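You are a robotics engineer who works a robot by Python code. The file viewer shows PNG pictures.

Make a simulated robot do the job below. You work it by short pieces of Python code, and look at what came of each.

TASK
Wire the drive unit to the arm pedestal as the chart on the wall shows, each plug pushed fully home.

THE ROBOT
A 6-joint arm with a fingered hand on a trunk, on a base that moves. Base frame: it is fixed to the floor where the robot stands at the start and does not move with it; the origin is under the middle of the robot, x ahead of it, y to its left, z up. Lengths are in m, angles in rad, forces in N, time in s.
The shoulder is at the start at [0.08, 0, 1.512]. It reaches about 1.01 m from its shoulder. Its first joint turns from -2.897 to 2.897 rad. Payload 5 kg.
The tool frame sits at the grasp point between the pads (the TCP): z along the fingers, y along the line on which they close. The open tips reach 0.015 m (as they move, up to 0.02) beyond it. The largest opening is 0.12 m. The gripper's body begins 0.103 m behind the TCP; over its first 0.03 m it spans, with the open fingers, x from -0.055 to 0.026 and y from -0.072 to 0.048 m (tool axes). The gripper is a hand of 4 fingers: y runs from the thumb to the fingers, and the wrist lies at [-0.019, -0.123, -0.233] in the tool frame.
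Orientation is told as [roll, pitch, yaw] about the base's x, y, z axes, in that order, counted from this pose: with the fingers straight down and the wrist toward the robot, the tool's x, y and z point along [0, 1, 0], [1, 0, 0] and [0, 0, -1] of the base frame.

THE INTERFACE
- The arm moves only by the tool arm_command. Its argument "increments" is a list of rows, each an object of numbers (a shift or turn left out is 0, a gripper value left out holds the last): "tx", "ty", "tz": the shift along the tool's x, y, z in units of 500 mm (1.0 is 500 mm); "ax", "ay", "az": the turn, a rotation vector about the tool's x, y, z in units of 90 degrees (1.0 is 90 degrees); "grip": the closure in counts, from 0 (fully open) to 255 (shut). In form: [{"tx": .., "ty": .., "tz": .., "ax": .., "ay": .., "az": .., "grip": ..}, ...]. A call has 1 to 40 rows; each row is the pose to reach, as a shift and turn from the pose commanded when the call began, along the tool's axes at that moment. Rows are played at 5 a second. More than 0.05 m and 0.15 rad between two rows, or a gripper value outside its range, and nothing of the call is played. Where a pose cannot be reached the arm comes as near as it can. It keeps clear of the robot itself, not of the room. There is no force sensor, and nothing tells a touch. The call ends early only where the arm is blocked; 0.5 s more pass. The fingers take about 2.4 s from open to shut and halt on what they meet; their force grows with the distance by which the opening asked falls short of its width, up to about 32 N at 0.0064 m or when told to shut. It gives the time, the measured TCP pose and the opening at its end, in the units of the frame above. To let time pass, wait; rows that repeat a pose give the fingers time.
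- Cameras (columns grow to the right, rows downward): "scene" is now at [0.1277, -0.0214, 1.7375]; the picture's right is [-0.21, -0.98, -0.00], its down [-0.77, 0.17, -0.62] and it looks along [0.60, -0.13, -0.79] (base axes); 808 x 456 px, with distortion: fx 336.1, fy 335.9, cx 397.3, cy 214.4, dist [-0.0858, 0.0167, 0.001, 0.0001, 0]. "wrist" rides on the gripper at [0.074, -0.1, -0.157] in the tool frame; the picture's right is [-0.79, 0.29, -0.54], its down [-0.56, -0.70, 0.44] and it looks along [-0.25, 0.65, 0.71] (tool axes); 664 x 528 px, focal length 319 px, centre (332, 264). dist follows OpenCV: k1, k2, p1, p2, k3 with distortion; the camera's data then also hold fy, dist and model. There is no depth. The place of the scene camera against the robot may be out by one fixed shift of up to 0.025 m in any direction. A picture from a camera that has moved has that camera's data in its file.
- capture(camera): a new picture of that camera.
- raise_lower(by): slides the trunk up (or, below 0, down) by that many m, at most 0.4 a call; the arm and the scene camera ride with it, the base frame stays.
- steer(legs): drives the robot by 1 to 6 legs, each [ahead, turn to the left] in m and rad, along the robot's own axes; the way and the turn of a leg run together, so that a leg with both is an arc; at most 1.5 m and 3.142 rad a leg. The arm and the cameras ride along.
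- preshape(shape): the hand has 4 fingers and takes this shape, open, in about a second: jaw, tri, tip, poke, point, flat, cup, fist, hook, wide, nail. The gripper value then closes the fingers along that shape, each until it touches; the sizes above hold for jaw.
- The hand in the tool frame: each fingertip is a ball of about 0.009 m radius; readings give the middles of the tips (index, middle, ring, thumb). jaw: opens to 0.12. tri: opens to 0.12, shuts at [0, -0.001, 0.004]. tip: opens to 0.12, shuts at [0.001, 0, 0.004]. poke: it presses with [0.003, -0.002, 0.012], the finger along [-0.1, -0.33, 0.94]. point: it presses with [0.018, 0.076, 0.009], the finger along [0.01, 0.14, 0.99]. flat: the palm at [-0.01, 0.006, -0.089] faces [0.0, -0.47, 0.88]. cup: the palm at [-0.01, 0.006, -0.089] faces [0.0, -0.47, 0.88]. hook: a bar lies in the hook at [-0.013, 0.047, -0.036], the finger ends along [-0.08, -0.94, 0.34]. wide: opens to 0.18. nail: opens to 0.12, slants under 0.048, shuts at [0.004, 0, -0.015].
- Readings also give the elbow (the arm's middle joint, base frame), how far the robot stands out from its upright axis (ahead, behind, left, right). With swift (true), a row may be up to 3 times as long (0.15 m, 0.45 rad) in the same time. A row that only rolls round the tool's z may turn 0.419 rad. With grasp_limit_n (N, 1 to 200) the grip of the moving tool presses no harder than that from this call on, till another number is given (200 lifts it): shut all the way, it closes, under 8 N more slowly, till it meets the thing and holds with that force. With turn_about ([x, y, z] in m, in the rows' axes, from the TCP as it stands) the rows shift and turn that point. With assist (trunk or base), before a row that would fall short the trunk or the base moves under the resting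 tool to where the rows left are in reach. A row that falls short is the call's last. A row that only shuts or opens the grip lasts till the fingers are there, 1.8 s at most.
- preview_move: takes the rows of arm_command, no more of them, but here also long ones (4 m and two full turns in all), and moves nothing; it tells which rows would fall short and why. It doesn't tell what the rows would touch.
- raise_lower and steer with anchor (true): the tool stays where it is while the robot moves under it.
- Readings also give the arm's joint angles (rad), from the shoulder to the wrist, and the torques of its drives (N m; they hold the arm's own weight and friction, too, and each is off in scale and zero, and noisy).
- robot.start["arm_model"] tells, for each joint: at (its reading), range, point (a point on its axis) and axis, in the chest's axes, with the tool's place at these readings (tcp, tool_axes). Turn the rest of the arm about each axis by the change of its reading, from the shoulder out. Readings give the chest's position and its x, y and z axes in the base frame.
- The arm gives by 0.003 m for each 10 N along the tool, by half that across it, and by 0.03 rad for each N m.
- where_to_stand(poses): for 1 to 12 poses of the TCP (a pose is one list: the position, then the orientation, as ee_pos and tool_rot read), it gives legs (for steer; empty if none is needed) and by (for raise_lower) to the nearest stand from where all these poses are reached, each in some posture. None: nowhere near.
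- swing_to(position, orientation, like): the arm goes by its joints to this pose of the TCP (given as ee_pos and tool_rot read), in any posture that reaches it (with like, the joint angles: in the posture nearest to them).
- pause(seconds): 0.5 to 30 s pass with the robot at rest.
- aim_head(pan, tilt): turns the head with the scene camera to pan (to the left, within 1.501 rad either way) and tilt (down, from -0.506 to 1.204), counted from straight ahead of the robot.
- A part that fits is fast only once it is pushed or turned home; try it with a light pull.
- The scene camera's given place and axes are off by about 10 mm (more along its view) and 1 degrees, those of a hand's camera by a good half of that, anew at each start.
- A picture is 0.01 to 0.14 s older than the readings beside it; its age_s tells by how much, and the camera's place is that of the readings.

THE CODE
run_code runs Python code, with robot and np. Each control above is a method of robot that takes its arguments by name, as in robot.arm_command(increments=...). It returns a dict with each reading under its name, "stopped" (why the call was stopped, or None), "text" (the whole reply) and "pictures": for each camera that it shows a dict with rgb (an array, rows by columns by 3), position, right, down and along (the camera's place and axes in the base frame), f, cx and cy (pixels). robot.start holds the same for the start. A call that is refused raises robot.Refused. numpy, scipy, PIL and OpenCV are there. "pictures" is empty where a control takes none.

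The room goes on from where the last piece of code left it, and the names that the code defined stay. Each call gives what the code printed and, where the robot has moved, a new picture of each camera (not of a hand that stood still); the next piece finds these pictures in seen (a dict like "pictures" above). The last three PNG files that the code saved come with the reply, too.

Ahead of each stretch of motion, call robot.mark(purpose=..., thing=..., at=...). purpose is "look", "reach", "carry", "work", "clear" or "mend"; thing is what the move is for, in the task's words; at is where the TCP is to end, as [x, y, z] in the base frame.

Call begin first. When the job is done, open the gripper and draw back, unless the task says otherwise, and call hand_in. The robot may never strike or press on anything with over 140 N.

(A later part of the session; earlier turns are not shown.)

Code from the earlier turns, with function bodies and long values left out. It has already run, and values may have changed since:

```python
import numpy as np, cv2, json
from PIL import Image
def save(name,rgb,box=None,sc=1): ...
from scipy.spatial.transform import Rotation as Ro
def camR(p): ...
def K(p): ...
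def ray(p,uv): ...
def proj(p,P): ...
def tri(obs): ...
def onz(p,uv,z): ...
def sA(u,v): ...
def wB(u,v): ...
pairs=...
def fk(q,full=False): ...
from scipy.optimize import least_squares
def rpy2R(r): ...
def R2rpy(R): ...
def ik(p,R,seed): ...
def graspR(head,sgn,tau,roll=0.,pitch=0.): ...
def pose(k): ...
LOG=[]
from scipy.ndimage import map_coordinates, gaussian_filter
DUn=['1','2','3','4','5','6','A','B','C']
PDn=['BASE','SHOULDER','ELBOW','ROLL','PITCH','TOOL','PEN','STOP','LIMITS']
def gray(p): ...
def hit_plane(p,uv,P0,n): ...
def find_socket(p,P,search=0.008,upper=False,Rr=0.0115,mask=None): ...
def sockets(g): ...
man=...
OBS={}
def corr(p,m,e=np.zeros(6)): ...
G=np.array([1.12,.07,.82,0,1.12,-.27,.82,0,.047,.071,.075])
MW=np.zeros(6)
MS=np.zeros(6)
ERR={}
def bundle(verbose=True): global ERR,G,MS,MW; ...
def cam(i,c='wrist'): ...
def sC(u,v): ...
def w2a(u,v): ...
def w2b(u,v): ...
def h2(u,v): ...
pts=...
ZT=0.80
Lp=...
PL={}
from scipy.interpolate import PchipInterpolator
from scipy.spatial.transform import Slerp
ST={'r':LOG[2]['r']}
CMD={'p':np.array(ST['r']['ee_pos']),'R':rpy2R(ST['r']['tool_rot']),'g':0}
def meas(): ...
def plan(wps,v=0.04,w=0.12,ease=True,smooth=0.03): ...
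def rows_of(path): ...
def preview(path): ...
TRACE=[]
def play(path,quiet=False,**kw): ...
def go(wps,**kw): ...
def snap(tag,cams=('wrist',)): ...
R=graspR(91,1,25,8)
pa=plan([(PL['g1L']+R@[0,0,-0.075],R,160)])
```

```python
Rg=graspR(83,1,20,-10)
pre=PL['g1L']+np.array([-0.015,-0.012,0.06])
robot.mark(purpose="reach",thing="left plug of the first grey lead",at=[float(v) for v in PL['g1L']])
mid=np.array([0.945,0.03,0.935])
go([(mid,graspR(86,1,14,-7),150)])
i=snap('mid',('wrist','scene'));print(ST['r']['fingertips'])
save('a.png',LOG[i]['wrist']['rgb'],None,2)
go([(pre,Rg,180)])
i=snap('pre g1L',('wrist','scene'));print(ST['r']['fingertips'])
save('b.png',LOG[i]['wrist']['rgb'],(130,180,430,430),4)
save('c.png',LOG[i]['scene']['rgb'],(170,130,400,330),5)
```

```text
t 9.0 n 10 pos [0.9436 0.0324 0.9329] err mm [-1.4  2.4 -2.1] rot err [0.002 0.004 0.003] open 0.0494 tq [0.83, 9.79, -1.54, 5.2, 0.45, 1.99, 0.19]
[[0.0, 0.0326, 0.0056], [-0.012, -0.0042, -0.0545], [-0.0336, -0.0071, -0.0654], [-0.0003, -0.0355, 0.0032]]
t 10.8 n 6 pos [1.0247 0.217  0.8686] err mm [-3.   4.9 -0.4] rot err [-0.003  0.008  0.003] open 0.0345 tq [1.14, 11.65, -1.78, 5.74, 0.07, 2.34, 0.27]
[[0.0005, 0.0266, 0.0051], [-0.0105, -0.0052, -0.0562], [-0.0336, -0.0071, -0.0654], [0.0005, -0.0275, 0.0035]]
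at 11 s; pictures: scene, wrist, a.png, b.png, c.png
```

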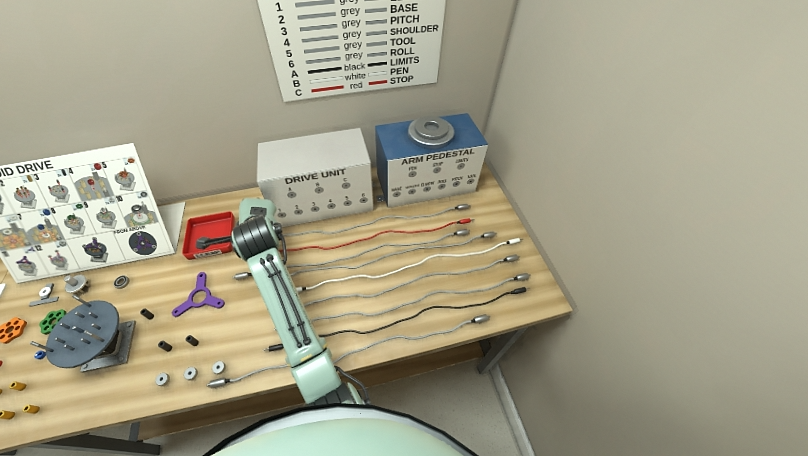

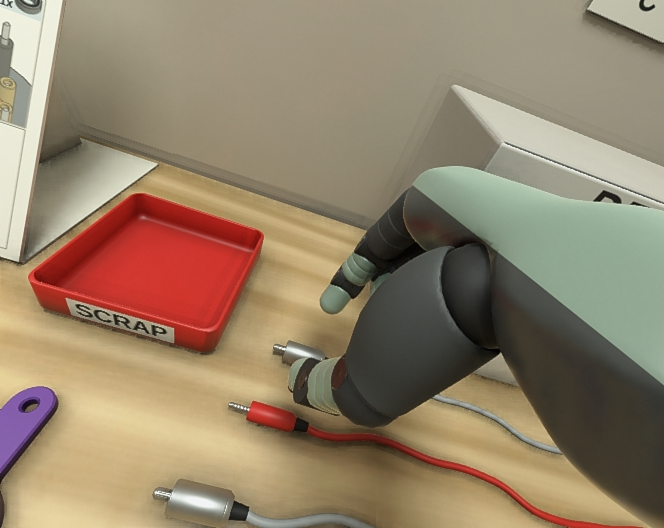

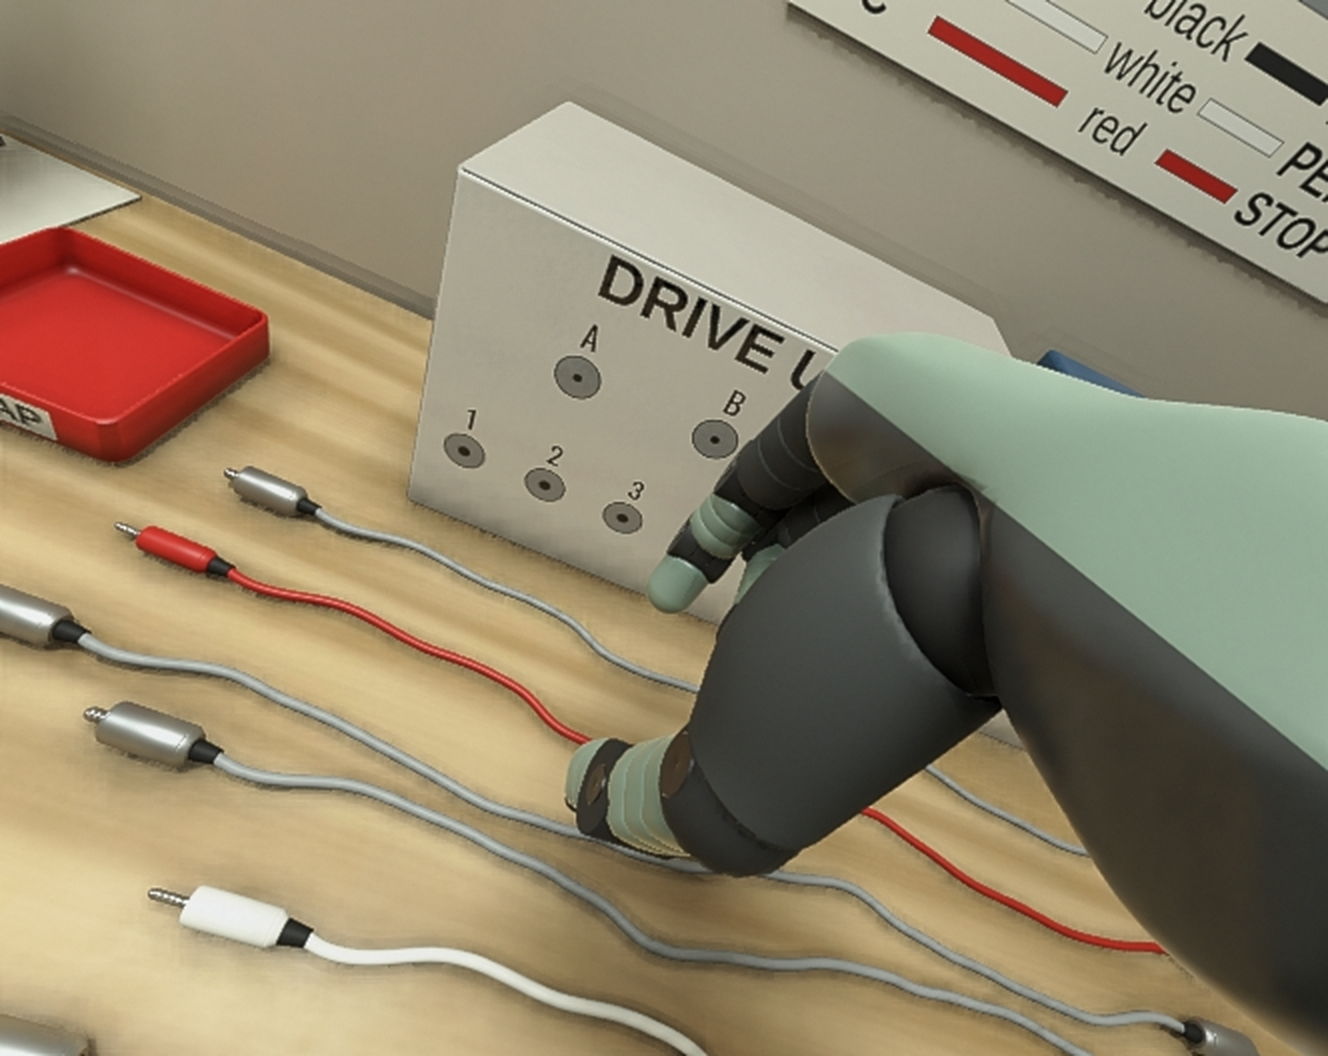

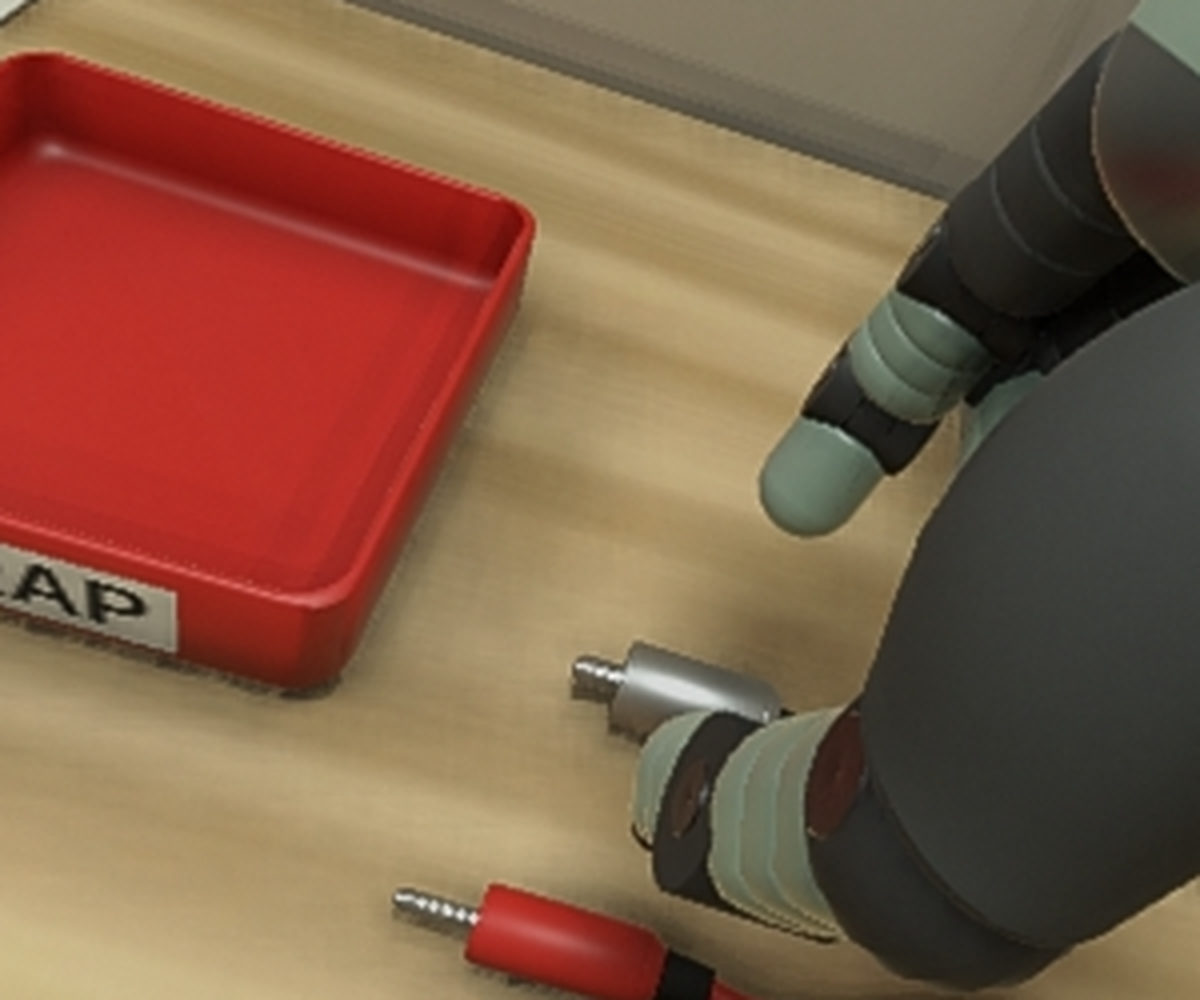

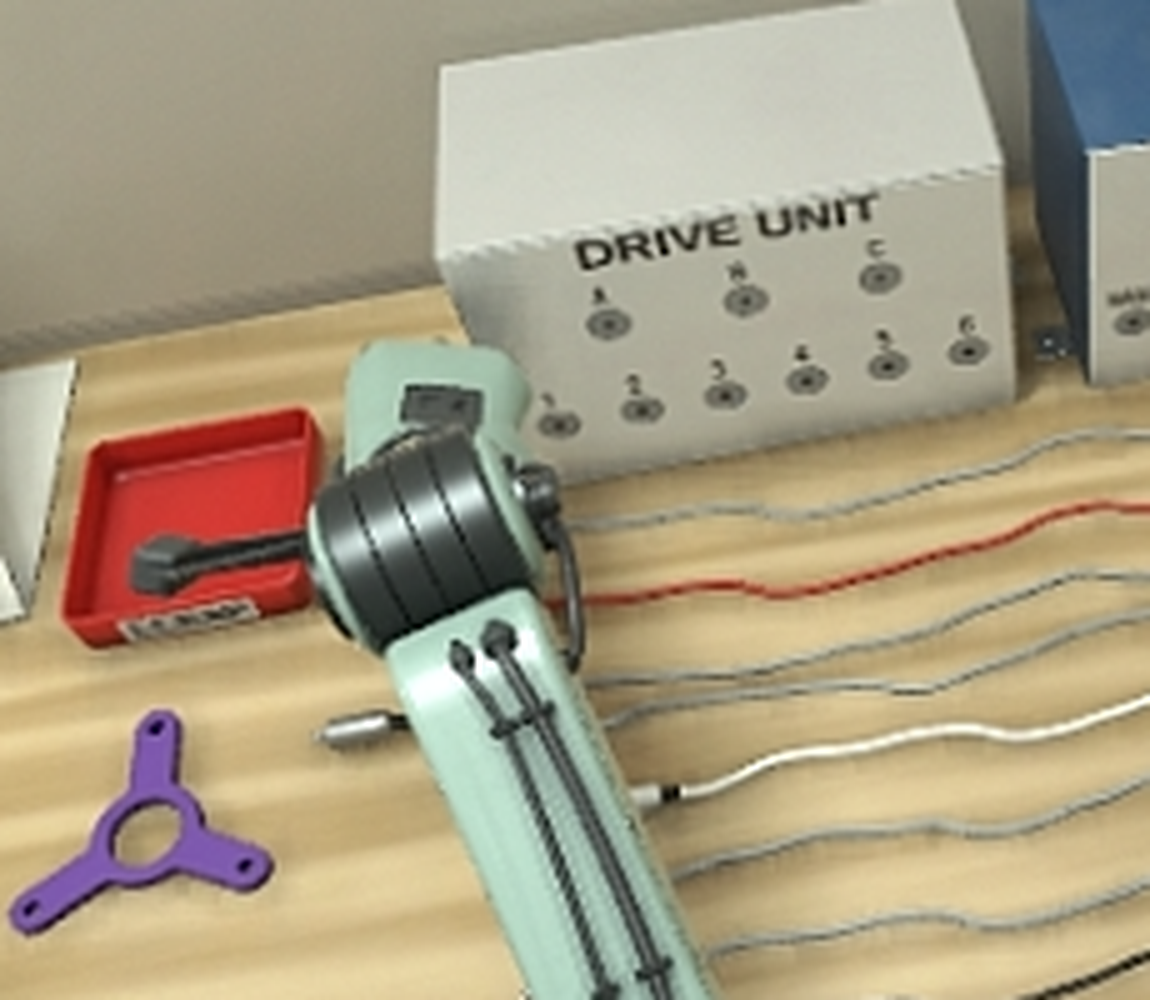

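```python
UP=('A','B','C','PEN','STOP','LIMITS')
def add_obs(i,c='wrist',thr=0.8,search=0.006,skip=()):
    if i<0:i+=len(LOG)
    p=cam(i,c);S=sockets(G);o={};sc_={}
    for k in S:
        if k in skip: continue
        u,sc=find_socket(p,S[k],search,k in UP)
        if u is not None and sc>thr:o[k]=u;sc_[k]=round(sc,2)
    OBS[(i,c)]=o;return sc_
print(add_obs(3),add_obs(4),add_obs(4,'scene'))
bundle()
for k in ERR: print(k,ERR[k])
for i in (3,4): print(LOG[i]['r']['chest position'],LOG[i]['r']['chest axes'],LOG[i]['r']['robot x, y, heading'],LOG[i]['r']['joint angles'])
def toolpose(i): return np.array(LOG[i]['r']['ee_pos']),rpy2R(LOG[i]['r']['tool_rot'])
for i in range(5):
    p,R=toolpose(i);w=LOG[i]['wrist'];print(R.T@(w['position']-p),(R.T@camR(w)).ravel())
def view(name,p,center,half=60,sc=8,pts=(),lines=()):
    c=np.array(center).round().astype(int);x0,y0=c[0]-half,c[1]-half
    im=Image.fromarray(np.asarray(p['rgb']).astype(np.uint8)).crop((x0,y0,x0+2*half,y0+2*half)).resize((2*half*sc,2*half*sc),Image.BICUBIC)
    im=np.array(im)
    T=lambda u:tuple(int(round(t)) for t in ((u[0]-x0+.5)*sc-.5,(u[1]-y0+.5)*sc-.5))
    for u in pts: cv2.drawMarker(im,T(u),(0,255,255),cv2.MARKER_CROSS,12,1)
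    for l in lines:
        for u in l: cv2.circle(im,T(u),1,(255,0,255),-1)
    if name: Image.fromarray(im).save(name)
    return im
def sphere_outline(p,C,r,n=40):
    v=C-p['position'];D=np.linalg.norm(v);v/=D;a=np.cross(v,[0,0,1.]);a/=np.linalg.norm(a);b=np.cross(v,a)
    th=np.linspace(0,2*np.pi,n,endpoint=False)
    return proj(p,C-v*r*r/D+r*np.sqrt(1-r*r/D/D)*(np.outer(np.cos(th),a)+np.outer(np.sin(th),b)))
ims=[]
for i in (3,4):
    p,R=toolpose(i);ft=np.array(LOG[i]['r']['fingertips']);c=corr(LOG[i]['wrist'],MW)
    ims.append(view(None,c,(320,340),70,5,lines=[sphere_outline(c,p+R@ft[j],.009) for j in (0,3)]))
Image.fromarray(np.hstack(ims)).save('a.png')
save('b.png',LOG[4]['wrist']['rgb'],(140,380,320,528),8)
```

```text
{'1': 0.97, '2': 0.97, '3': 0.96, 'A': 0.94, 'B': 0.84} {} {'1': 0.96, '2': 0.96, '3': 0.97, '4': 0.97, '5': 0.97, '6': 0.98, 'A': 0.97, 'B': 0.97, 'C': 0.98, 'BASE': 0.96, 'SHOULDER': 0.96, 'ELBOW': 0.95, 'ROLL': 0.96, 'PITCH': 0.96, 'TOOL': 0.97, 'PEN': 0.97, 'STOP': 0.97, 'LIMITS': 0.97}
G [ 1.0817  0.0307  0.8576  0.0189  1.0877 -0.289   0.8577  0.0188  0.0449  0.0699  0.0699] 
sd [0.0047 0.0039 0.0048 0.0031 0.0047 0.0041 0.0048 0.0032 0.0002 0.0003 0.0003] 
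MW [ 0.0022  0.0004 -0.0006  0.0088  0.0076 -0.0062] [0.0041 0.0039 0.0046 0.003  0.0023 0.0025] 
MS [ 0.0037 -0.0061 -0.013   0.0128  0.025   0.0063] [0.0045 0.0052 0.0044 0.0034 0.0029 0.0027] rms 0.2576160991576201
(0, 'scene') [ 0.0003  0.0002 -0.0003 -0.      0.0002 -0.0003]
(0, 'wrist') [-0.0003 -0.0003  0.0001  0.0001  0.0002 -0.0008]
(1, 'wrist') [ 0.0003 -0.0003 -0.0017  0.0009 -0.     -0.0012]
(1, 'scene') [ 0.0002  0.0004 -0.0009 -0.0003  0.0001 -0.    ]
(2, 'wrist') [-0.0001 -0.0002  0.      0.0002  0.0001 -0.    ]
(2, 'scene') [ 0.     -0.      0.0001  0.0001  0.0002  0.0002]
(3, 'wrist') [ 0.0001  0.0003  0.0001 -0.0001  0.0003  0.0006]
(4, 'scene') [-0.0001 -0.     -0.      0.0003  0.      0.0001]
[0.3401, 0.0011, 1.321] [[1.0, 0.0048, -0.0001], [-0.0048, 1.0, 0.0001], [0.0001, -0.0001, 1.0]] [0.3426, -0.0005, 0.005] [0.098, 0.162, 0.0, 2.19, 0.216, -1.58, 0.133]
[0.3399, 0.0011, 1.321] [[1.0, 0.0048, 0.0], [-0.0048, 1.0, 0.0001], [0.0, -0.0001, 1.0]] [0.3426, -0.0005, 0.005] [-0.298, 0.25, 0.0, 1.794, -0.051, -1.169, 0.508]
[ 0.0718 -0.1    -0.158 ] [-0.7899 -0.5597 -0.2508  0.2886 -0.7     0.6532 -0.5411  0.4436  0.7145]
[ 0.0729 -0.1013 -0.1562] [-0.7894 -0.5599 -0.2516  0.288  -0.6998  0.6537 -0.5421  0.4436  0.7137]
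[ 0.0738 -0.1005 -0.1575] [-0.7887 -0.5618 -0.2496  0.29   -0.6981  0.6546 -0.542   0.4439  0.7135]
[ 0.0748 -0.1006 -0.1584] [-0.7891 -0.5609 -0.2503  0.2898 -0.6993  0.6535 -0.5416  0.4432  0.7144]
[ 0.0736 -0.1013 -0.1568] [-0.7899 -0.5599 -0.2502  0.2883 -0.6991  0.6543 -0.5413  0.4447  0.7136]
at 11 s; pictures: a.png, b.png
```

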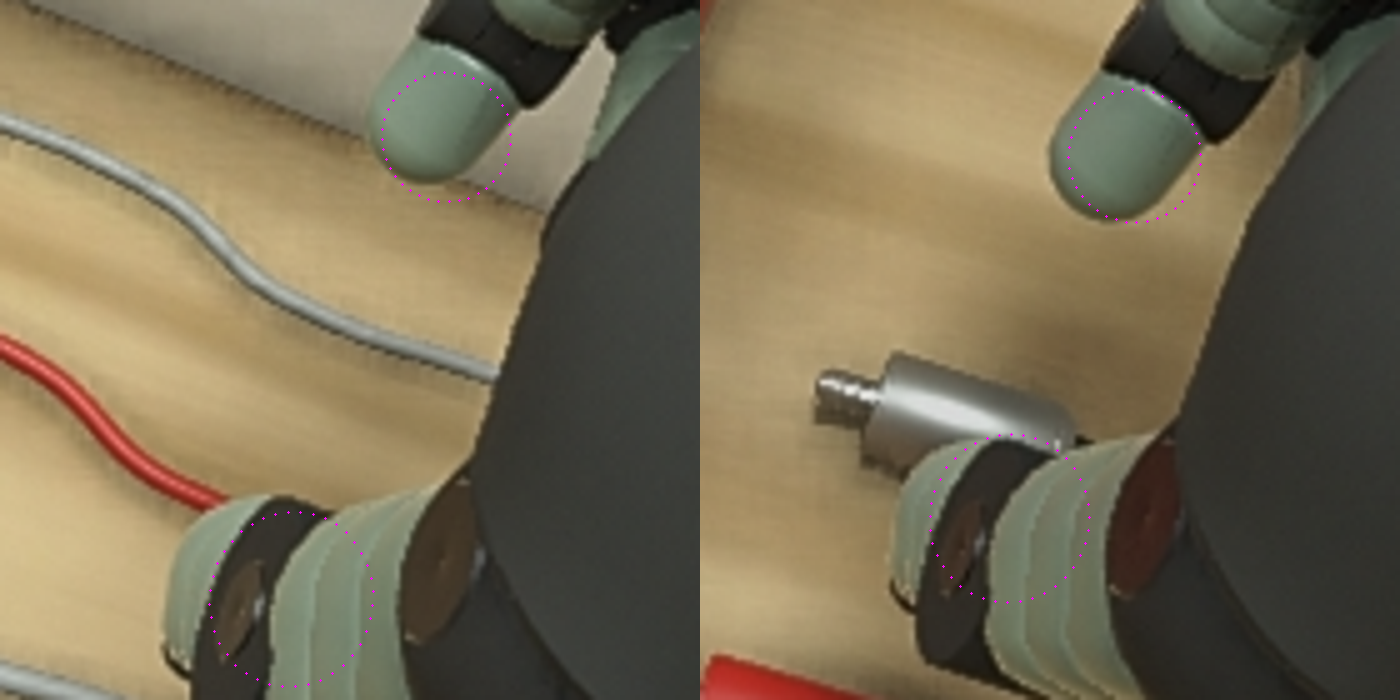

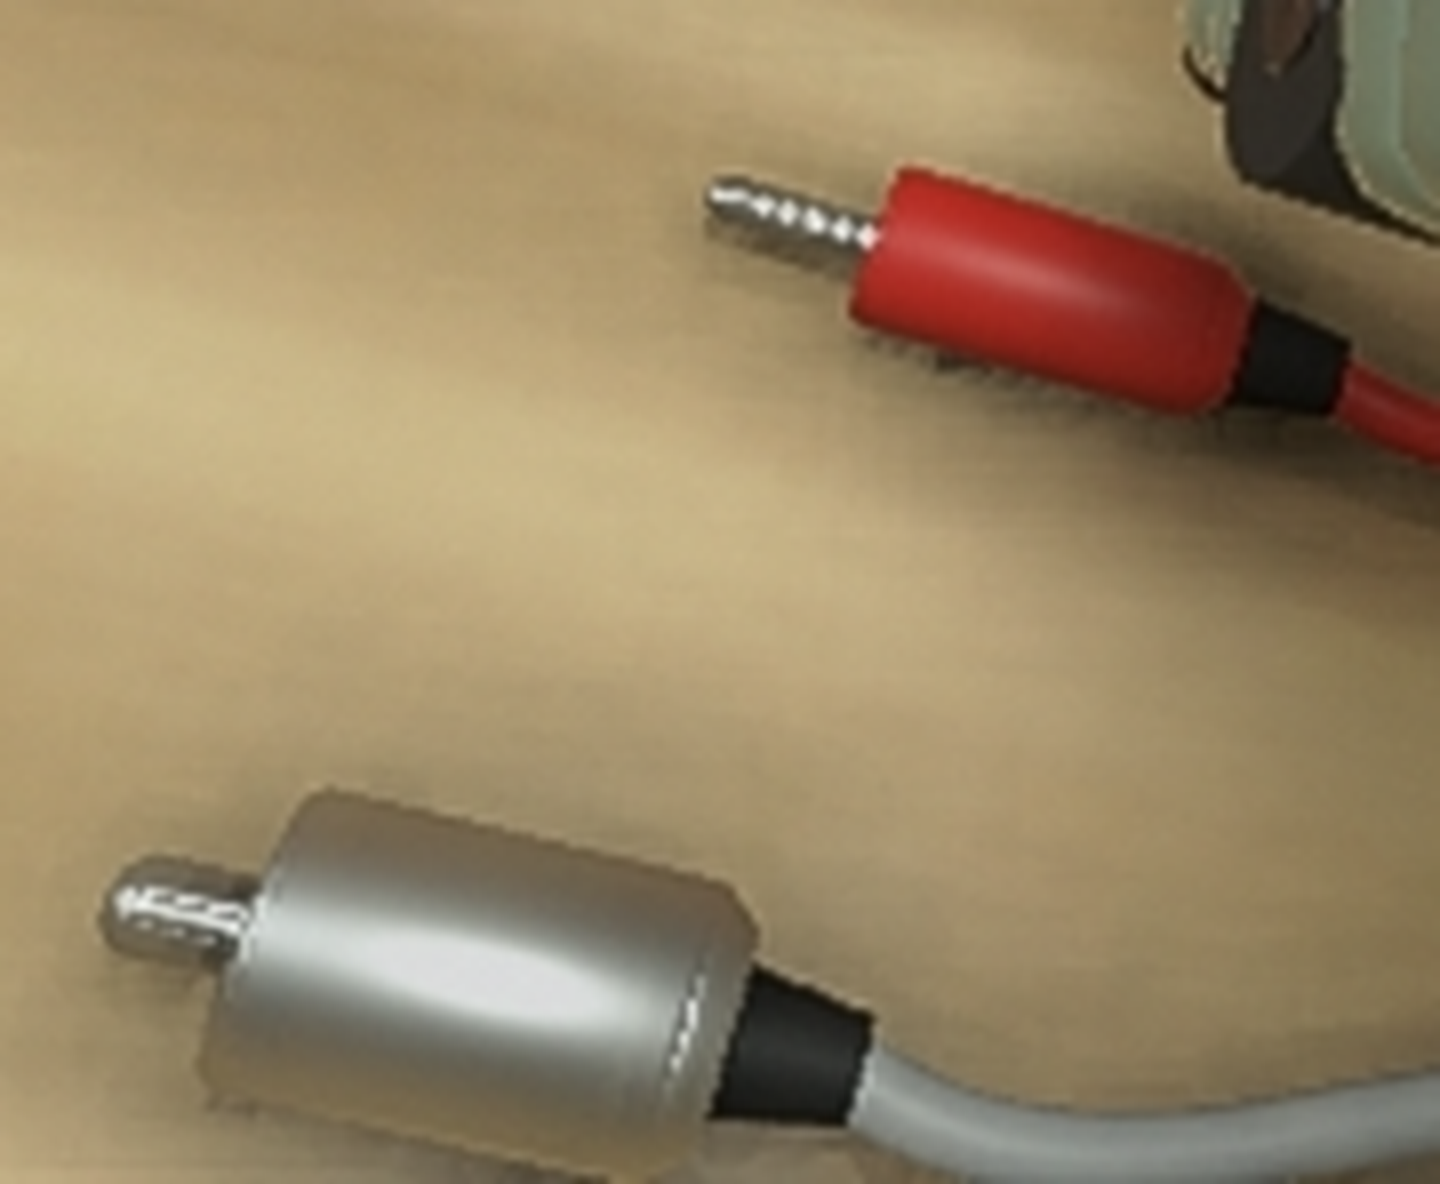

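```python
from scipy.optimize import minimize
def mount():
    ts=[];Rs=[]
    for i in range(len(LOG)):
        if 'wrist' not in LOG[i]: continue
        p,R=np.array(LOG[i]['r']['ee_pos']),rpy2R(LOG[i]['r']['tool_rot']);w=LOG[i]['wrist']
        ts.append(R.T@(w['position']-p));Rs.append(R.T@camR(w))
    ts+= [np.array([.074,-.1,-.157])]*4
    return np.mean(ts,0),Ro.from_matrix(np.array(Rs)).mean().as_matrix()
MT,MR=mount();print(MT)
def toolpose(i):
    w=LOG[i]['wrist'];R=camR(w)@MR.T;return w['position']-R@MT,R
def wc(i): return corr(LOG[i]['wrist'],MW)
DIM={'g':dict(rp=.00275,lp=.0095,rb=.0095,lb=.031,ch=.003,r1=.0045,r2=.003,lk=.009),'c':dict(rp=.00175,lp=.014,rb=.0065,lb=.031,ch=.003,r1=.0042,r2=.003,lk=.009)}
def outline(p,F,d,D):
    """F: centre of the body's front face, d: axis. returns 3D pts, 3D outward offsets, part ids"""
    v=F-0.015*d-p['position'];v/=np.linalg.norm(v);n=np.cross(d,v);n/=np.linalg.norm(n);m=np.cross(d,n)
    if m@v>0:m=-m
    P=[];T=[];I=[]
    def side(s0,r0,s1,r1,k,idn):
        for sg in(1,-1):
            for u in np.linspace(0,1,k):
                P.append(F+d*(s0+(s1-s0)*u)+sg*n*(r0+(r1-r0)*u));T.append(d*(s1-s0)+sg*n*(r1-r0));I.append(idn)
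    def arc(s,r,ths,sg,idn):
        for t in ths:
            P.append(F+d*s+r*(np.sin(t)*n+sg*np.cos(t)*m));T.append(np.cos(t)*n-sg*np.sin(t)*m);I.append(idn)
    c=d@v # >0: seen from behind
    hid=max(0,c)/np.sqrt(1-c*c)*D['rb']*0.95
    if hid+.0006<D['lp']-D['rp']: side(hid+.0006,D['rp'],D['lp']-D['rp'],D['rp'],7,0)
    dp=d-c*v;dp/=np.linalg.norm(dp)
    for t in np.linspace(-1.2,1.2,7):
        P.append(F+d*(D['lp']-D['rp'])+D['rp']*(np.cos(t)*dp+np.sin(t)*n));T.append(-np.sin(t)*dp+np.cos(t)*n);I.append(1)
    side(-.0015,D['rb'],-D['lb']+D['ch']+.0005,D['rb'],16,2)
    a0=np.arcsin(min(1,(D['rp']+.0007)/D['rb']));ths=np.r_[np.linspace(a0,1.15,6),-np.linspace(a0,1.15,6)]
    arc(0,D['rb']-.0002,ths,1 if c>0 else -1,3)
    hid=max(0,-c)/np.sqrt(1-c*c)*D['rb']*0.7
    if hid<D['lk']-.002: 
        u=(hid+.0008)/D['lk'];side(-D['lb']-u*D['lk'],D['r1']+(D['r2']-D['r1'])*u,-D['lb']-D['lk']+.0006,D['r2']+.0001,7,4)
    arc(-D['lb']-D['lk'],D['r2'],np.linspace(-.9,.9,5),1,5)
    if c>-.1: arc(-D['lb'],D['r1'],np.linspace(-1,1,7),1,6)
    return np.array(P),np.array(T),np.array(I)
def fproj(p,P):
    q=(P-p['position'])@np.array([p['right'],p['down'],p['along']]).T
    if 'dist' in p: return proj(p,P)
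    return q[:,:2]/q[:,2:]*p['f']+[p['cx'],p['cy']]
def grads(p,sig):
    lab=cv2.cvtColor(np.asarray(p['rgb']).astype(np.float32)/255,cv2.COLOR_RGB2Lab)*np.array([1,1.6,1.6],np.float32)
    return np.stack([gaussian_filter(lab,(sig,sig,0),order=(0,1,0)),gaussian_filter(lab,(sig,sig,0),order=(1,0,0))],-1).reshape(lab.shape[0],lab.shape[1],6).astype(np.float32)
def bil(A,uv):
    x=np.clip(uv[:,0],0,A.shape[1]-1.001);y=np.clip(uv[:,1],0,A.shape[0]-1.001);x0=x.astype(int);y0=y.astype(int);a=(x-x0)[:,None];b=(y-y0)[:,None]
    return (A[y0,x0]*(1-a)+A[y0,x0+1]*a)*(1-b)+(A[y0+1,x0]*(1-a)+A[y0+1,x0+1]*a)*b
def escore(p,Gd,F,d,D,mask=None,sat=6.):
    P,T,I=outline(p,F,d,D);uv=fproj(p,P);t=fproj(p,P+1e-4*T/np.linalg.norm(T,axis=1)[:,None])-uv;t/=np.linalg.norm(t,axis=1)[:,None]+1e-12
    g=bil(Gd,uv).reshape(-1,3,2);gn=np.linalg.norm(g[:,:,0]*(-t[:,1:])+g[:,:,1]*t[:,:1],axis=1);gt=np.linalg.norm(g[:,:,0]*t[:,:1]+g[:,:,1]*t[:,1:],axis=1)
    e=np.maximum(gn-0.7*gt,0);e=e/(e+sat)
    ok=(uv[:,0]>1)&(uv[:,0]<Gd.shape[1]-2)&(uv[:,1]>1)&(uv[:,1]<Gd.shape[0]-2)
    w=ok*1.
    if mask is not None: w=w*(1-bil(mask[:,:,None],uv)[:,0])
    return (e*w).sum()+0.18*(1-w).sum()
def dirv(h,pt=0.): return np.array([np.cos(h)*np.cos(pt),np.sin(h)*np.cos(pt),np.sin(pt)])
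def nm(f,x0,st,it=400):
    x0=np.array(x0,float);r=minimize(f,x0,method='Nelder-Mead',options=dict(initial_simplex=np.vstack([x0,x0+np.diag(st)]),xatol=1e-6,fatol=1e-3,maxfev=it));return r.x,-r.fun
def ol(p,F,d,D): return fproj(p,outline(p,F,d,D)[0])
def w4b(u,v): return (140+u/8-.44,380+v/8-.44)
def w4a(u,v): return (130+u/4-.375,180+v/4-.375)
for nm_,ob in {'r tip':[(wc(3),h2(115,525)),(wc(4),w4b(703,200))],'r bootend':[(wc(3),h2(231,572)),(wc(4),w4b(1345,378))],'g2 bootend':[(wc(3),h2(81,637)),(wc(4),w4b(862,1072))],'g1 tip':[(wc(3),h2(223,472)),(wc(4),w4a(571,675))]}.items(): print(nm_,*tri(ob))
GD={i:grads(LOG[i]['wrist'],0.8) for i in (3,4)}
res={}
for k,kind,uv in (('g2','g',w4b(245,935)),('r','c',w4b(875,243))):
    D=dict(DIM[kind]);F0=onz(wc(4),uv,.812)
    def f(x):
        D.update(rb=x[4],lb=x[5],lp=x[6],rp=x[7],lk=x[8],r1=x[9],r2=x[10])
        return -sum(escore(wc(i),GD[i],x[:3],dirv(x[3]),D) for i in (3,4))
    best=None
    for z in (.809,.812,.815):
        x0=np.r_[onz(wc(4),uv,z),np.radians(91),[DIM[kind][a] for a in('rb','lb','lp','rp','lk','r1','r2')]]
        x,sc=nm(f,x0,[.001,.001,.001,.02]+[.0004]*7,900)
        if best is None or sc>best[1]:best=(x,sc)
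    x,sc=nm(f,best[0],[.0005,.0005,.0005,.01]+[.0003]*7,900);f(x);res[k]=(x,dict(D));print(k,x*1e3,sc)
im=[view(None,wc(4),(200,500),55,7,lines=[ol(wc(4),res['g2'][0][:3],dirv(res['g2'][0][3]),res['g2'][1])]),view(None,wc(4),(268,418),55,7,lines=[ol(wc(4),res['r'][0][:3],dirv(res['r'][0][3]),res['r'][1])])]
Image.fromarray(np.hstack(im)).save('a.png')
```

```text
[ 0.0737 -0.1004 -0.1572]
r tip [0.9923 0.263  0.81  ] [0.0007, 0.0007]
r bootend [0.9917 0.2094 0.8109] [0.0004, 0.0004]
g2 bootend [0.9402 0.2327 0.8135] [0.0001, 0.0001]
g1 tip [1.0398 0.2472 0.8133] [0.0012, 0.0012]
g2 [ 939.875   272.1817  812.2612 1586.2888    8.1023   30.5859    9.4405    2.6316    8.9208    4.233     2.8251] 77.41066630188155
r [ 992.6114  249.4737  810.4463 1544.1701    5.6903   31.315    13.2696    1.2876    8.0574    4.078     3.1249] 118.09798595222199
at 11 s; pictures: a.png
```

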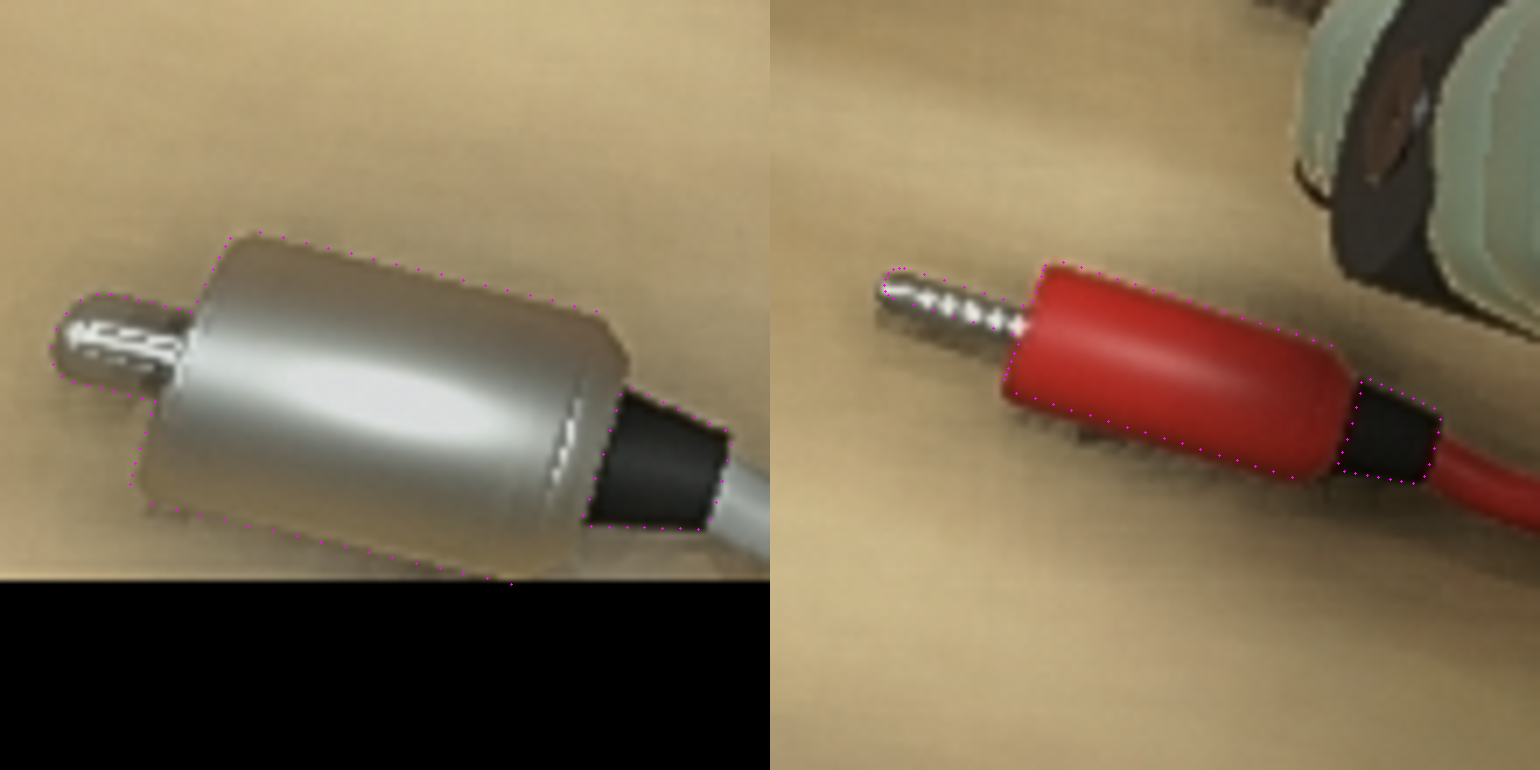

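```python
DIM['g'].update(rb=.0081,lb=.0306,lp=.0095,rp=.0027,lk=.0089,r1=.0042,r2=.0028)
DIM['c'].update(rb=.0057,lb=.0312,lp=.0137,rp=.0017,lk=.0082,r1=.0041,r2=.003)
# index tip circle fit
def tipfit(i,ang=(70,230)):
    p,R=toolpose(i);c=wc(i);ft=np.array(LOG[i]['r'].get('fingertips',[[0.0004,0.0643,0.0055]]))[0];u0=fproj(c,(p+R@ft)[None])[0]
    Gd=grads(LOG[i]['wrist'],.7);th=np.radians(np.linspace(*ang,40));N=np.c_[np.cos(th),np.sin(th)]
    r0=.0082*319/((p+R@ft-c['position'])@c['along'])
    def f(x):
        g=bil(Gd,x[:2]+x[2]*N).reshape(-1,3,2);e=np.linalg.norm(g[:,:,0]*N[:,:1]+g[:,:,1]*N[:,1:],axis=1);return -(e/(e+6)).sum()+0.3*(x[2]-r0)**2
    b=min(([*(u0+[a,b_]),r0] for a in range(-6,7) for b_ in range(-6,7)),key=lambda x:f(np.array(x)))
    x,sc=nm(f,b,[.5,.5,.3]);return ft,u0,x,r0,sc
TIPS=[]
for i in (3,4):
    ft,u0,x,r0,sc=tipfit(i);print(i,ft,u0,x,r0,sc);TIPS.append((i,ft,x[:2]))
LM={'DU_tl':[(3,h2(461,169)),(4,(500,143.5))],'DU_tlb':[(3,h2(569,101)),(4,(454,85))],
'r tip':[(3,h2(115,525)),(4,w4b(703,200))],'r bootend':[(3,h2(231,572)),(4,w4b(1345,378))],'g2 bootend':[(3,h2(81,637)),(4,w4b(862,1072))]}
LMX={k:tri([(wc(i),u) for i,u in l])[0] for k,l in LM.items()}
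def bundle(verbose=True,sp=.0003,sr=.0006):
    global G,MW,MS,ERR
    keys=sorted(set([k for k in OBS if len(OBS[k])>0]+[(i,'wrist') for l in LM.values() for i,_ in l]))
    n0=23+6*len(keys);lm=list(LM)
    def f(x):
        g=x[:11];mw=x[11:17];ms=x[17:23];S=sockets(g)
        res=[mw[:3]/.004,mw[3:]/.008,ms[:3]/.015,ms[3:]/.015,[(g[2]-g[6])/.0002,(g[8]-.045)/.0001,(g[9]-.07)/.0002,(g[10]-.07)/.0002]];C={}
        for n,k in enumerate(keys):
            e=x[23+6*n:29+6*n];p=corr(LOG[k[0]][k[1]],mw if k[1]=='wrist' else ms,e);C[k]=p
            nm_=list(OBS.get(k,{}))
            if nm_: res.append(((fproj(p,np.array([S[a] for a in nm_]))-np.array([OBS[k][a] for a in nm_]))/0.15).ravel())
            w=5 if k[0]==1 else 1
            res+= [e[:3]/(sp*w),e[3:]/(sr*w)]
        for n,k in enumerate(lm):
            X=x[n0+3*n:n0+3*n+3]
            for i,u in LM[k]: res.append((fproj(C[(i,'wrist')],X[None])[0]-u)/0.7)
        if TIPS:
            r_=[]
            for i,ft,u in TIPS:
                p,R=toolpose(i);r_.append(fproj(corr(LOG[i]['wrist'],mw),(p+R@ft)[None])[0]-u)
            res.append(np.mean(r_,0)/1.5)
        return np.concatenate(res)
    x0=np.r_[G,MW,MS,np.concatenate([ERR.get(k,np.zeros(6)) for k in keys]),np.concatenate([LMX[k] for k in lm]) if lm else []]
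    r=least_squares(f,x0,x_scale=0.01,loss='soft_l1',f_scale=2.,max_nfev=15)
    x=r.x;G=x[:11];MW=x[11:17];MS=x[17:23];ERR={k:x[23+6*n:29+6*n] for n,k in enumerate(keys)}
    for n,k in enumerate(lm): LMX[k]=x[n0+3*n:n0+3*n+3]
    sd=np.sqrt(np.diag(np.linalg.inv(r.jac.T@r.jac)))
    if verbose: print('G',G,'\nsd',sd[:11],'\nMW',MW,sd[11:17],'\nMS',MS,sd[17:23],'rms',np.sqrt(np.mean(r.fun**2)))
bundle()
for k in ERR: print(k,ERR[k]*1e3)
print(LMX)
```

```text
3 [0.     0.0326 0.0056] [338.326  295.7204] [334.7664 294.4854  11.809 ] 11.775905118179224 21.638810797491796
4 [0.0005 0.0266 0.0051] [335.7478 301.7112] [331.505  301.2989  12.4521] 12.016739708286723 27.524047945223913
G [ 1.0829  0.0285  0.8565  0.0199  1.0892 -0.2914  0.8566  0.0198  0.045   0.07    0.07  ] 
sd [0.0022 0.0012 0.0021 0.0013 0.0023 0.0013 0.0022 0.0015 0.     0.0001 0.0001] 
MW [ 0.0043  0.0006  0.0011  0.0081  0.0072 -0.0075] [0.001  0.001  0.0029 0.0012 0.0009 0.0008] 
MS [ 0.0058 -0.0076 -0.0117  0.0122  0.0252  0.0055] [0.0018 0.002  0.0026 0.0017 0.0014 0.001 ] rms 0.37484451989762985
(0, 'scene') [ 0.0411  0.0281 -0.0502 -0.063   0.1964 -0.0955]
(0, 'wrist') [-0.0111 -0.0459 -0.0381  0.2104  0.0171 -0.2212]
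(1, 'scene') [ 0.1449  0.224  -0.8034 -0.3763 -0.0853 -0.1125]
(1, 'wrist') [ 0.3295 -0.008  -1.373   1.5115 -0.2135 -0.7929]
(2, 'scene') [ 0.0156  0.0003  0.0698 -0.043   0.0059  0.0757]
(2, 'wrist') [-0.0581 -0.0165  0.1046 -0.0809 -0.1083  0.1951]
(3, 'wrist') [ 0.0259  0.4517  0.1873 -0.4572  0.023   0.117 ]
(4, 'scene') [-0.0604 -0.0404  0.0074  0.1399 -0.167   0.0329]
(4, 'wrist') [ 0.0021 -0.3883 -0.1933  0.3214  0.0703 -0.0945]
{'DU_tl': array([1.0809, 0.1655, 0.9889]), 'DU_tlb': array([1.2247, 0.1679, 0.9915]), 'r tip': array([0.9942, 0.2611, 0.8076]), 'r bootend': array([0.9934, 0.2071, 0.8092]), 'g2 bootend': array([0.9418, 0.2304, 0.8118])}
at 11 s; pictures: none, as the robot has not moved
```

```python
def polymask(*polys):
    m=np.zeros((528,664),np.uint8)
    for pl in polys: cv2.fillPoly(m,[np.array(pl,np.int32)],1)
    return gaussian_filter(cv2.dilate(m,np.ones((4,4),np.uint8)).astype(np.float32),0.7)
PALM=[(345,355),(352,330),(362,305),(378,285),(370,270),(355,255),(375,222),(412,186),(425,170),(460,166),(664,205),(664,528),(635,528),(560,470),(520,400),(497,352),(440,390),(390,425),(360,425),(340,410)]
M_OPEN=polymask(PALM,[(287,385),(290,366),(300,358),(310,357),(320,362),(333,357),(346,354),(345,416),(310,409),(294,402)],[(319,303),(325,288),(345,262),(356,253),(378,270),(352,298),(342,311),(330,315)])
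GD={}
def gd(i,sig):
    if (i,sig) not in GD: GD[(i,sig)]=grads(LOG[i]['wrist'],sig)
    return GD[(i,sig)]
def locate(kind,pics,F0,h0,z=None,masks=None,rng=.006,hr=6):
    D=DIM[kind];masks=masks or [None]*len(pics);cs=[wc(i) for i in pics]
    def sc(F,h,sig): return sum(escore(c,gd(i,sig),F,dirv(h),D,m) for i,c,m in zip(pics,cs,masks))
    zz=F0[2] if z is None else z;g=np.arange(-rng,rng+1e-6,.0012)
    cand=sorted([(-sc(np.array([F0[0]+a,F0[1]+b,zz]),h0+np.radians(c),1.3),F0[0]+a,F0[1]+b,h0+np.radians(c)) for a in g for b in g for c in np.arange(-hr,hr+.1,6)])[:4]
    best=None
    for c in cand:
        if z is None: x,s_=nm(lambda x:-sc(np.array([x[0],x[1],x[3]]),x[2],.8),list(c[1:])+[zz],[.0006,.0006,.03,.001])
        else: x,s_=nm(lambda x:-sc(np.array([x[0],x[1],z]),x[2],.8),c[1:],[.0006,.0006,.03])
        if best is None or s_>best[1]:best=(x,s_)
    x,s_=best;F=np.array([x[0],x[1],x[3] if z is None else z]);return F,x[2],s_
def show(name,items,half=55,sc=7):
    ims=[view(None,wc(i),fproj(wc(i),(F-.012*d)[None])[0],half,sc,lines=[ol(wc(i),F,d,DIM[k])]) for i,k,F,d in items]
    Image.fromarray(np.hstack(ims)).save(name)
for k,kind,F0 in (('g2','g',[.9415,.270,.811]),('r','c',[.994,.2475,.8085]),('g1','g',[1.0425,.236,.811])):
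    F,h,s_=locate(kind,[3,4],np.array(F0),np.radians(91),None,[None,M_OPEN],rng=.0036,hr=0);print(k,F,np.degrees(h),s_,F[2]-DIM[kind]['rb'])
show('a.png',[(3,'g',F,dirv(h)),(4,'g',F,dirv(h))])
print(toolpose(4)[0]-CMD['p'],toolpose(3)[0]-LOG[3]['cmd']['p'],toolpose(2)[0]-np.array(LOG[2]['r']['ee_pos']))
for i in(3,4): print(Ro.from_matrix(toolpose(i)[1]@LOG[i]['cmd']['R'].T).as_rotvec())
```

```text
g2 [0.9412 0.2698 0.8114] 90.84445282734099 77.55672153175703 0.8032980286596816
r [0.9939 0.2471 0.8097] 88.49476207354923 117.70438011871556 0.8039843162214175
g1 [1.0432 0.236  0.8111] 89.13053915245253 75.08711291649328 0.8029559948002238
[-0.0037  0.0052 -0.0009] [-0.0018  0.0033 -0.0008] [0.0001 0.0003 0.0004]
[0.0017 0.0047 0.0037]
[-0.0024  0.0073  0.003 ]
at 11 s; pictures: a.png
```

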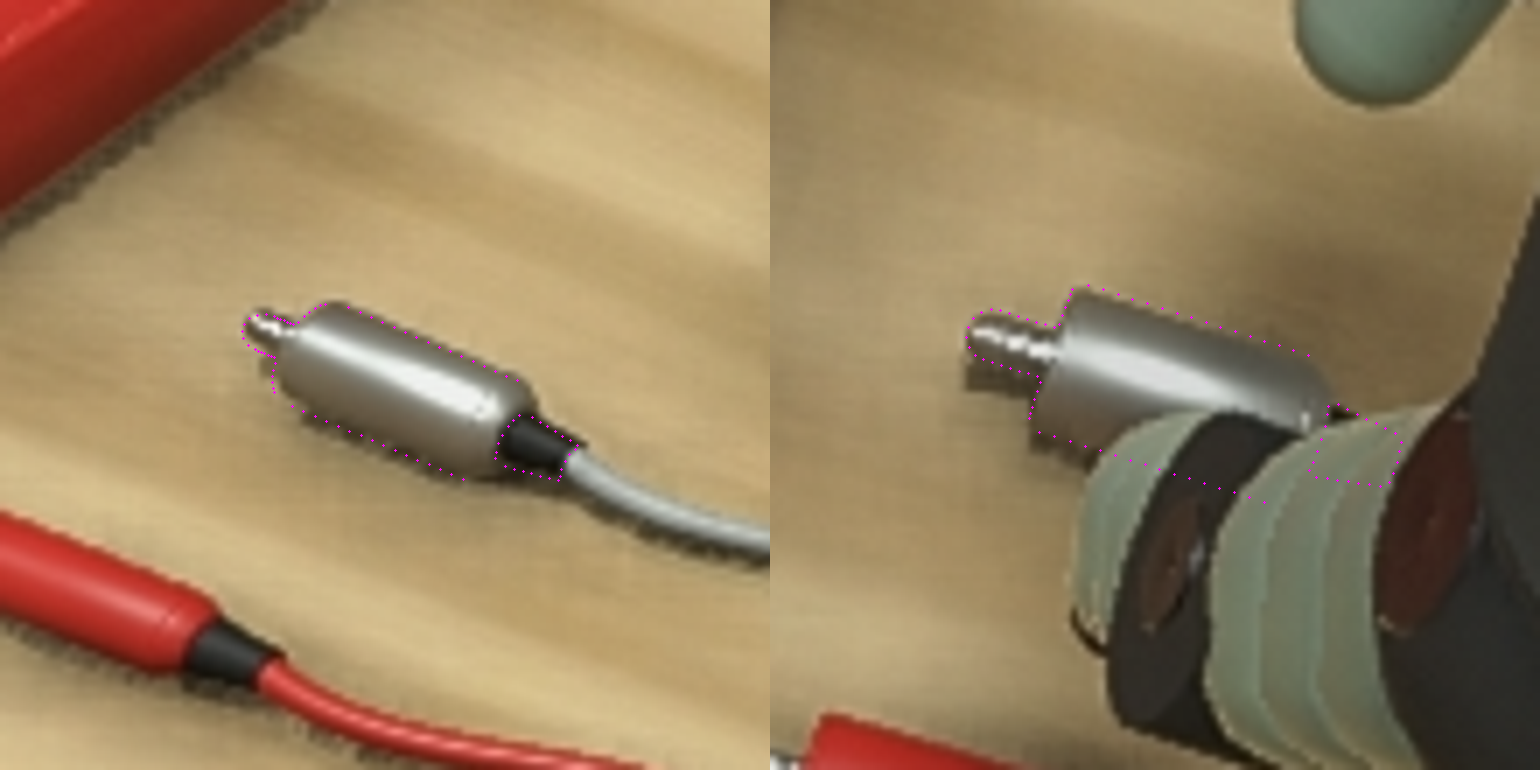

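```python
ZT=0.8033
PC=np.array([0.0003,-0.0005,0.0043])
EL={}
def upd(i):
    p,R=toolpose(i);c=LOG[i]['cmd'];EL['p']=p-c['p'];EL['R']=R@c['R'].T
def C(p,R,g=None,*a): return (np.array(p)-EL['p'],EL['R'].T@R,g,*a)
def g_of(o): return 255*(1-o/0.1175)
upd(4)
F1=F.copy();d1=dirv(np.radians(90))
dn=Ro.from_rotvec(d1*np.radians(-10)).apply([0,0,-1.])
cen=F1-0.018*d1-dn*0.0038
pg=cen-Rg@PC;print(pg)
robot.mark(purpose="reach",thing="left plug of the first grey lead",at=[float(v) for v in pg])
go([C(pg-dn*0.022,Rg,g_of(.030),.02),C(pg,Rg,g_of(.027),.008)])
i=snap('at g1L');upd(i);print(toolpose(i)[0]-pg,ST['r']['fingertips'])
Fa,ha,s_=locate('g',[i],F1,np.radians(90),ZT+.0081,[M_OPEN],rng=.0024,hr=0);print(Fa,np.degrees(ha),s_)
show('a.png',[(i,'g',Fa,dirv(ha))],70,8)
```

```text
[1.0422 0.2163 0.8188]
t 12.2 n 5 pos [1.0447 0.2122 0.8201] err mm [-1.1  1.1  0.4] rot err [0.005 0.004 0.002] open 0.0277 tq [0.12, 11.3, -1.73, 5.13, -0.15, 1.82, 0.24]
[ 0.0021 -0.0036  0.0003] [[0.001, 0.0225, 0.0054], [-0.0113, -0.0043, -0.0558], [-0.0331, -0.0075, -0.0659], [0.0008, -0.0246, 0.0036]]
[1.0415 0.2364 0.8114] 88.90963931281948 38.535616957009424
at 12 s; pictures: scene, wrist, a.png
```

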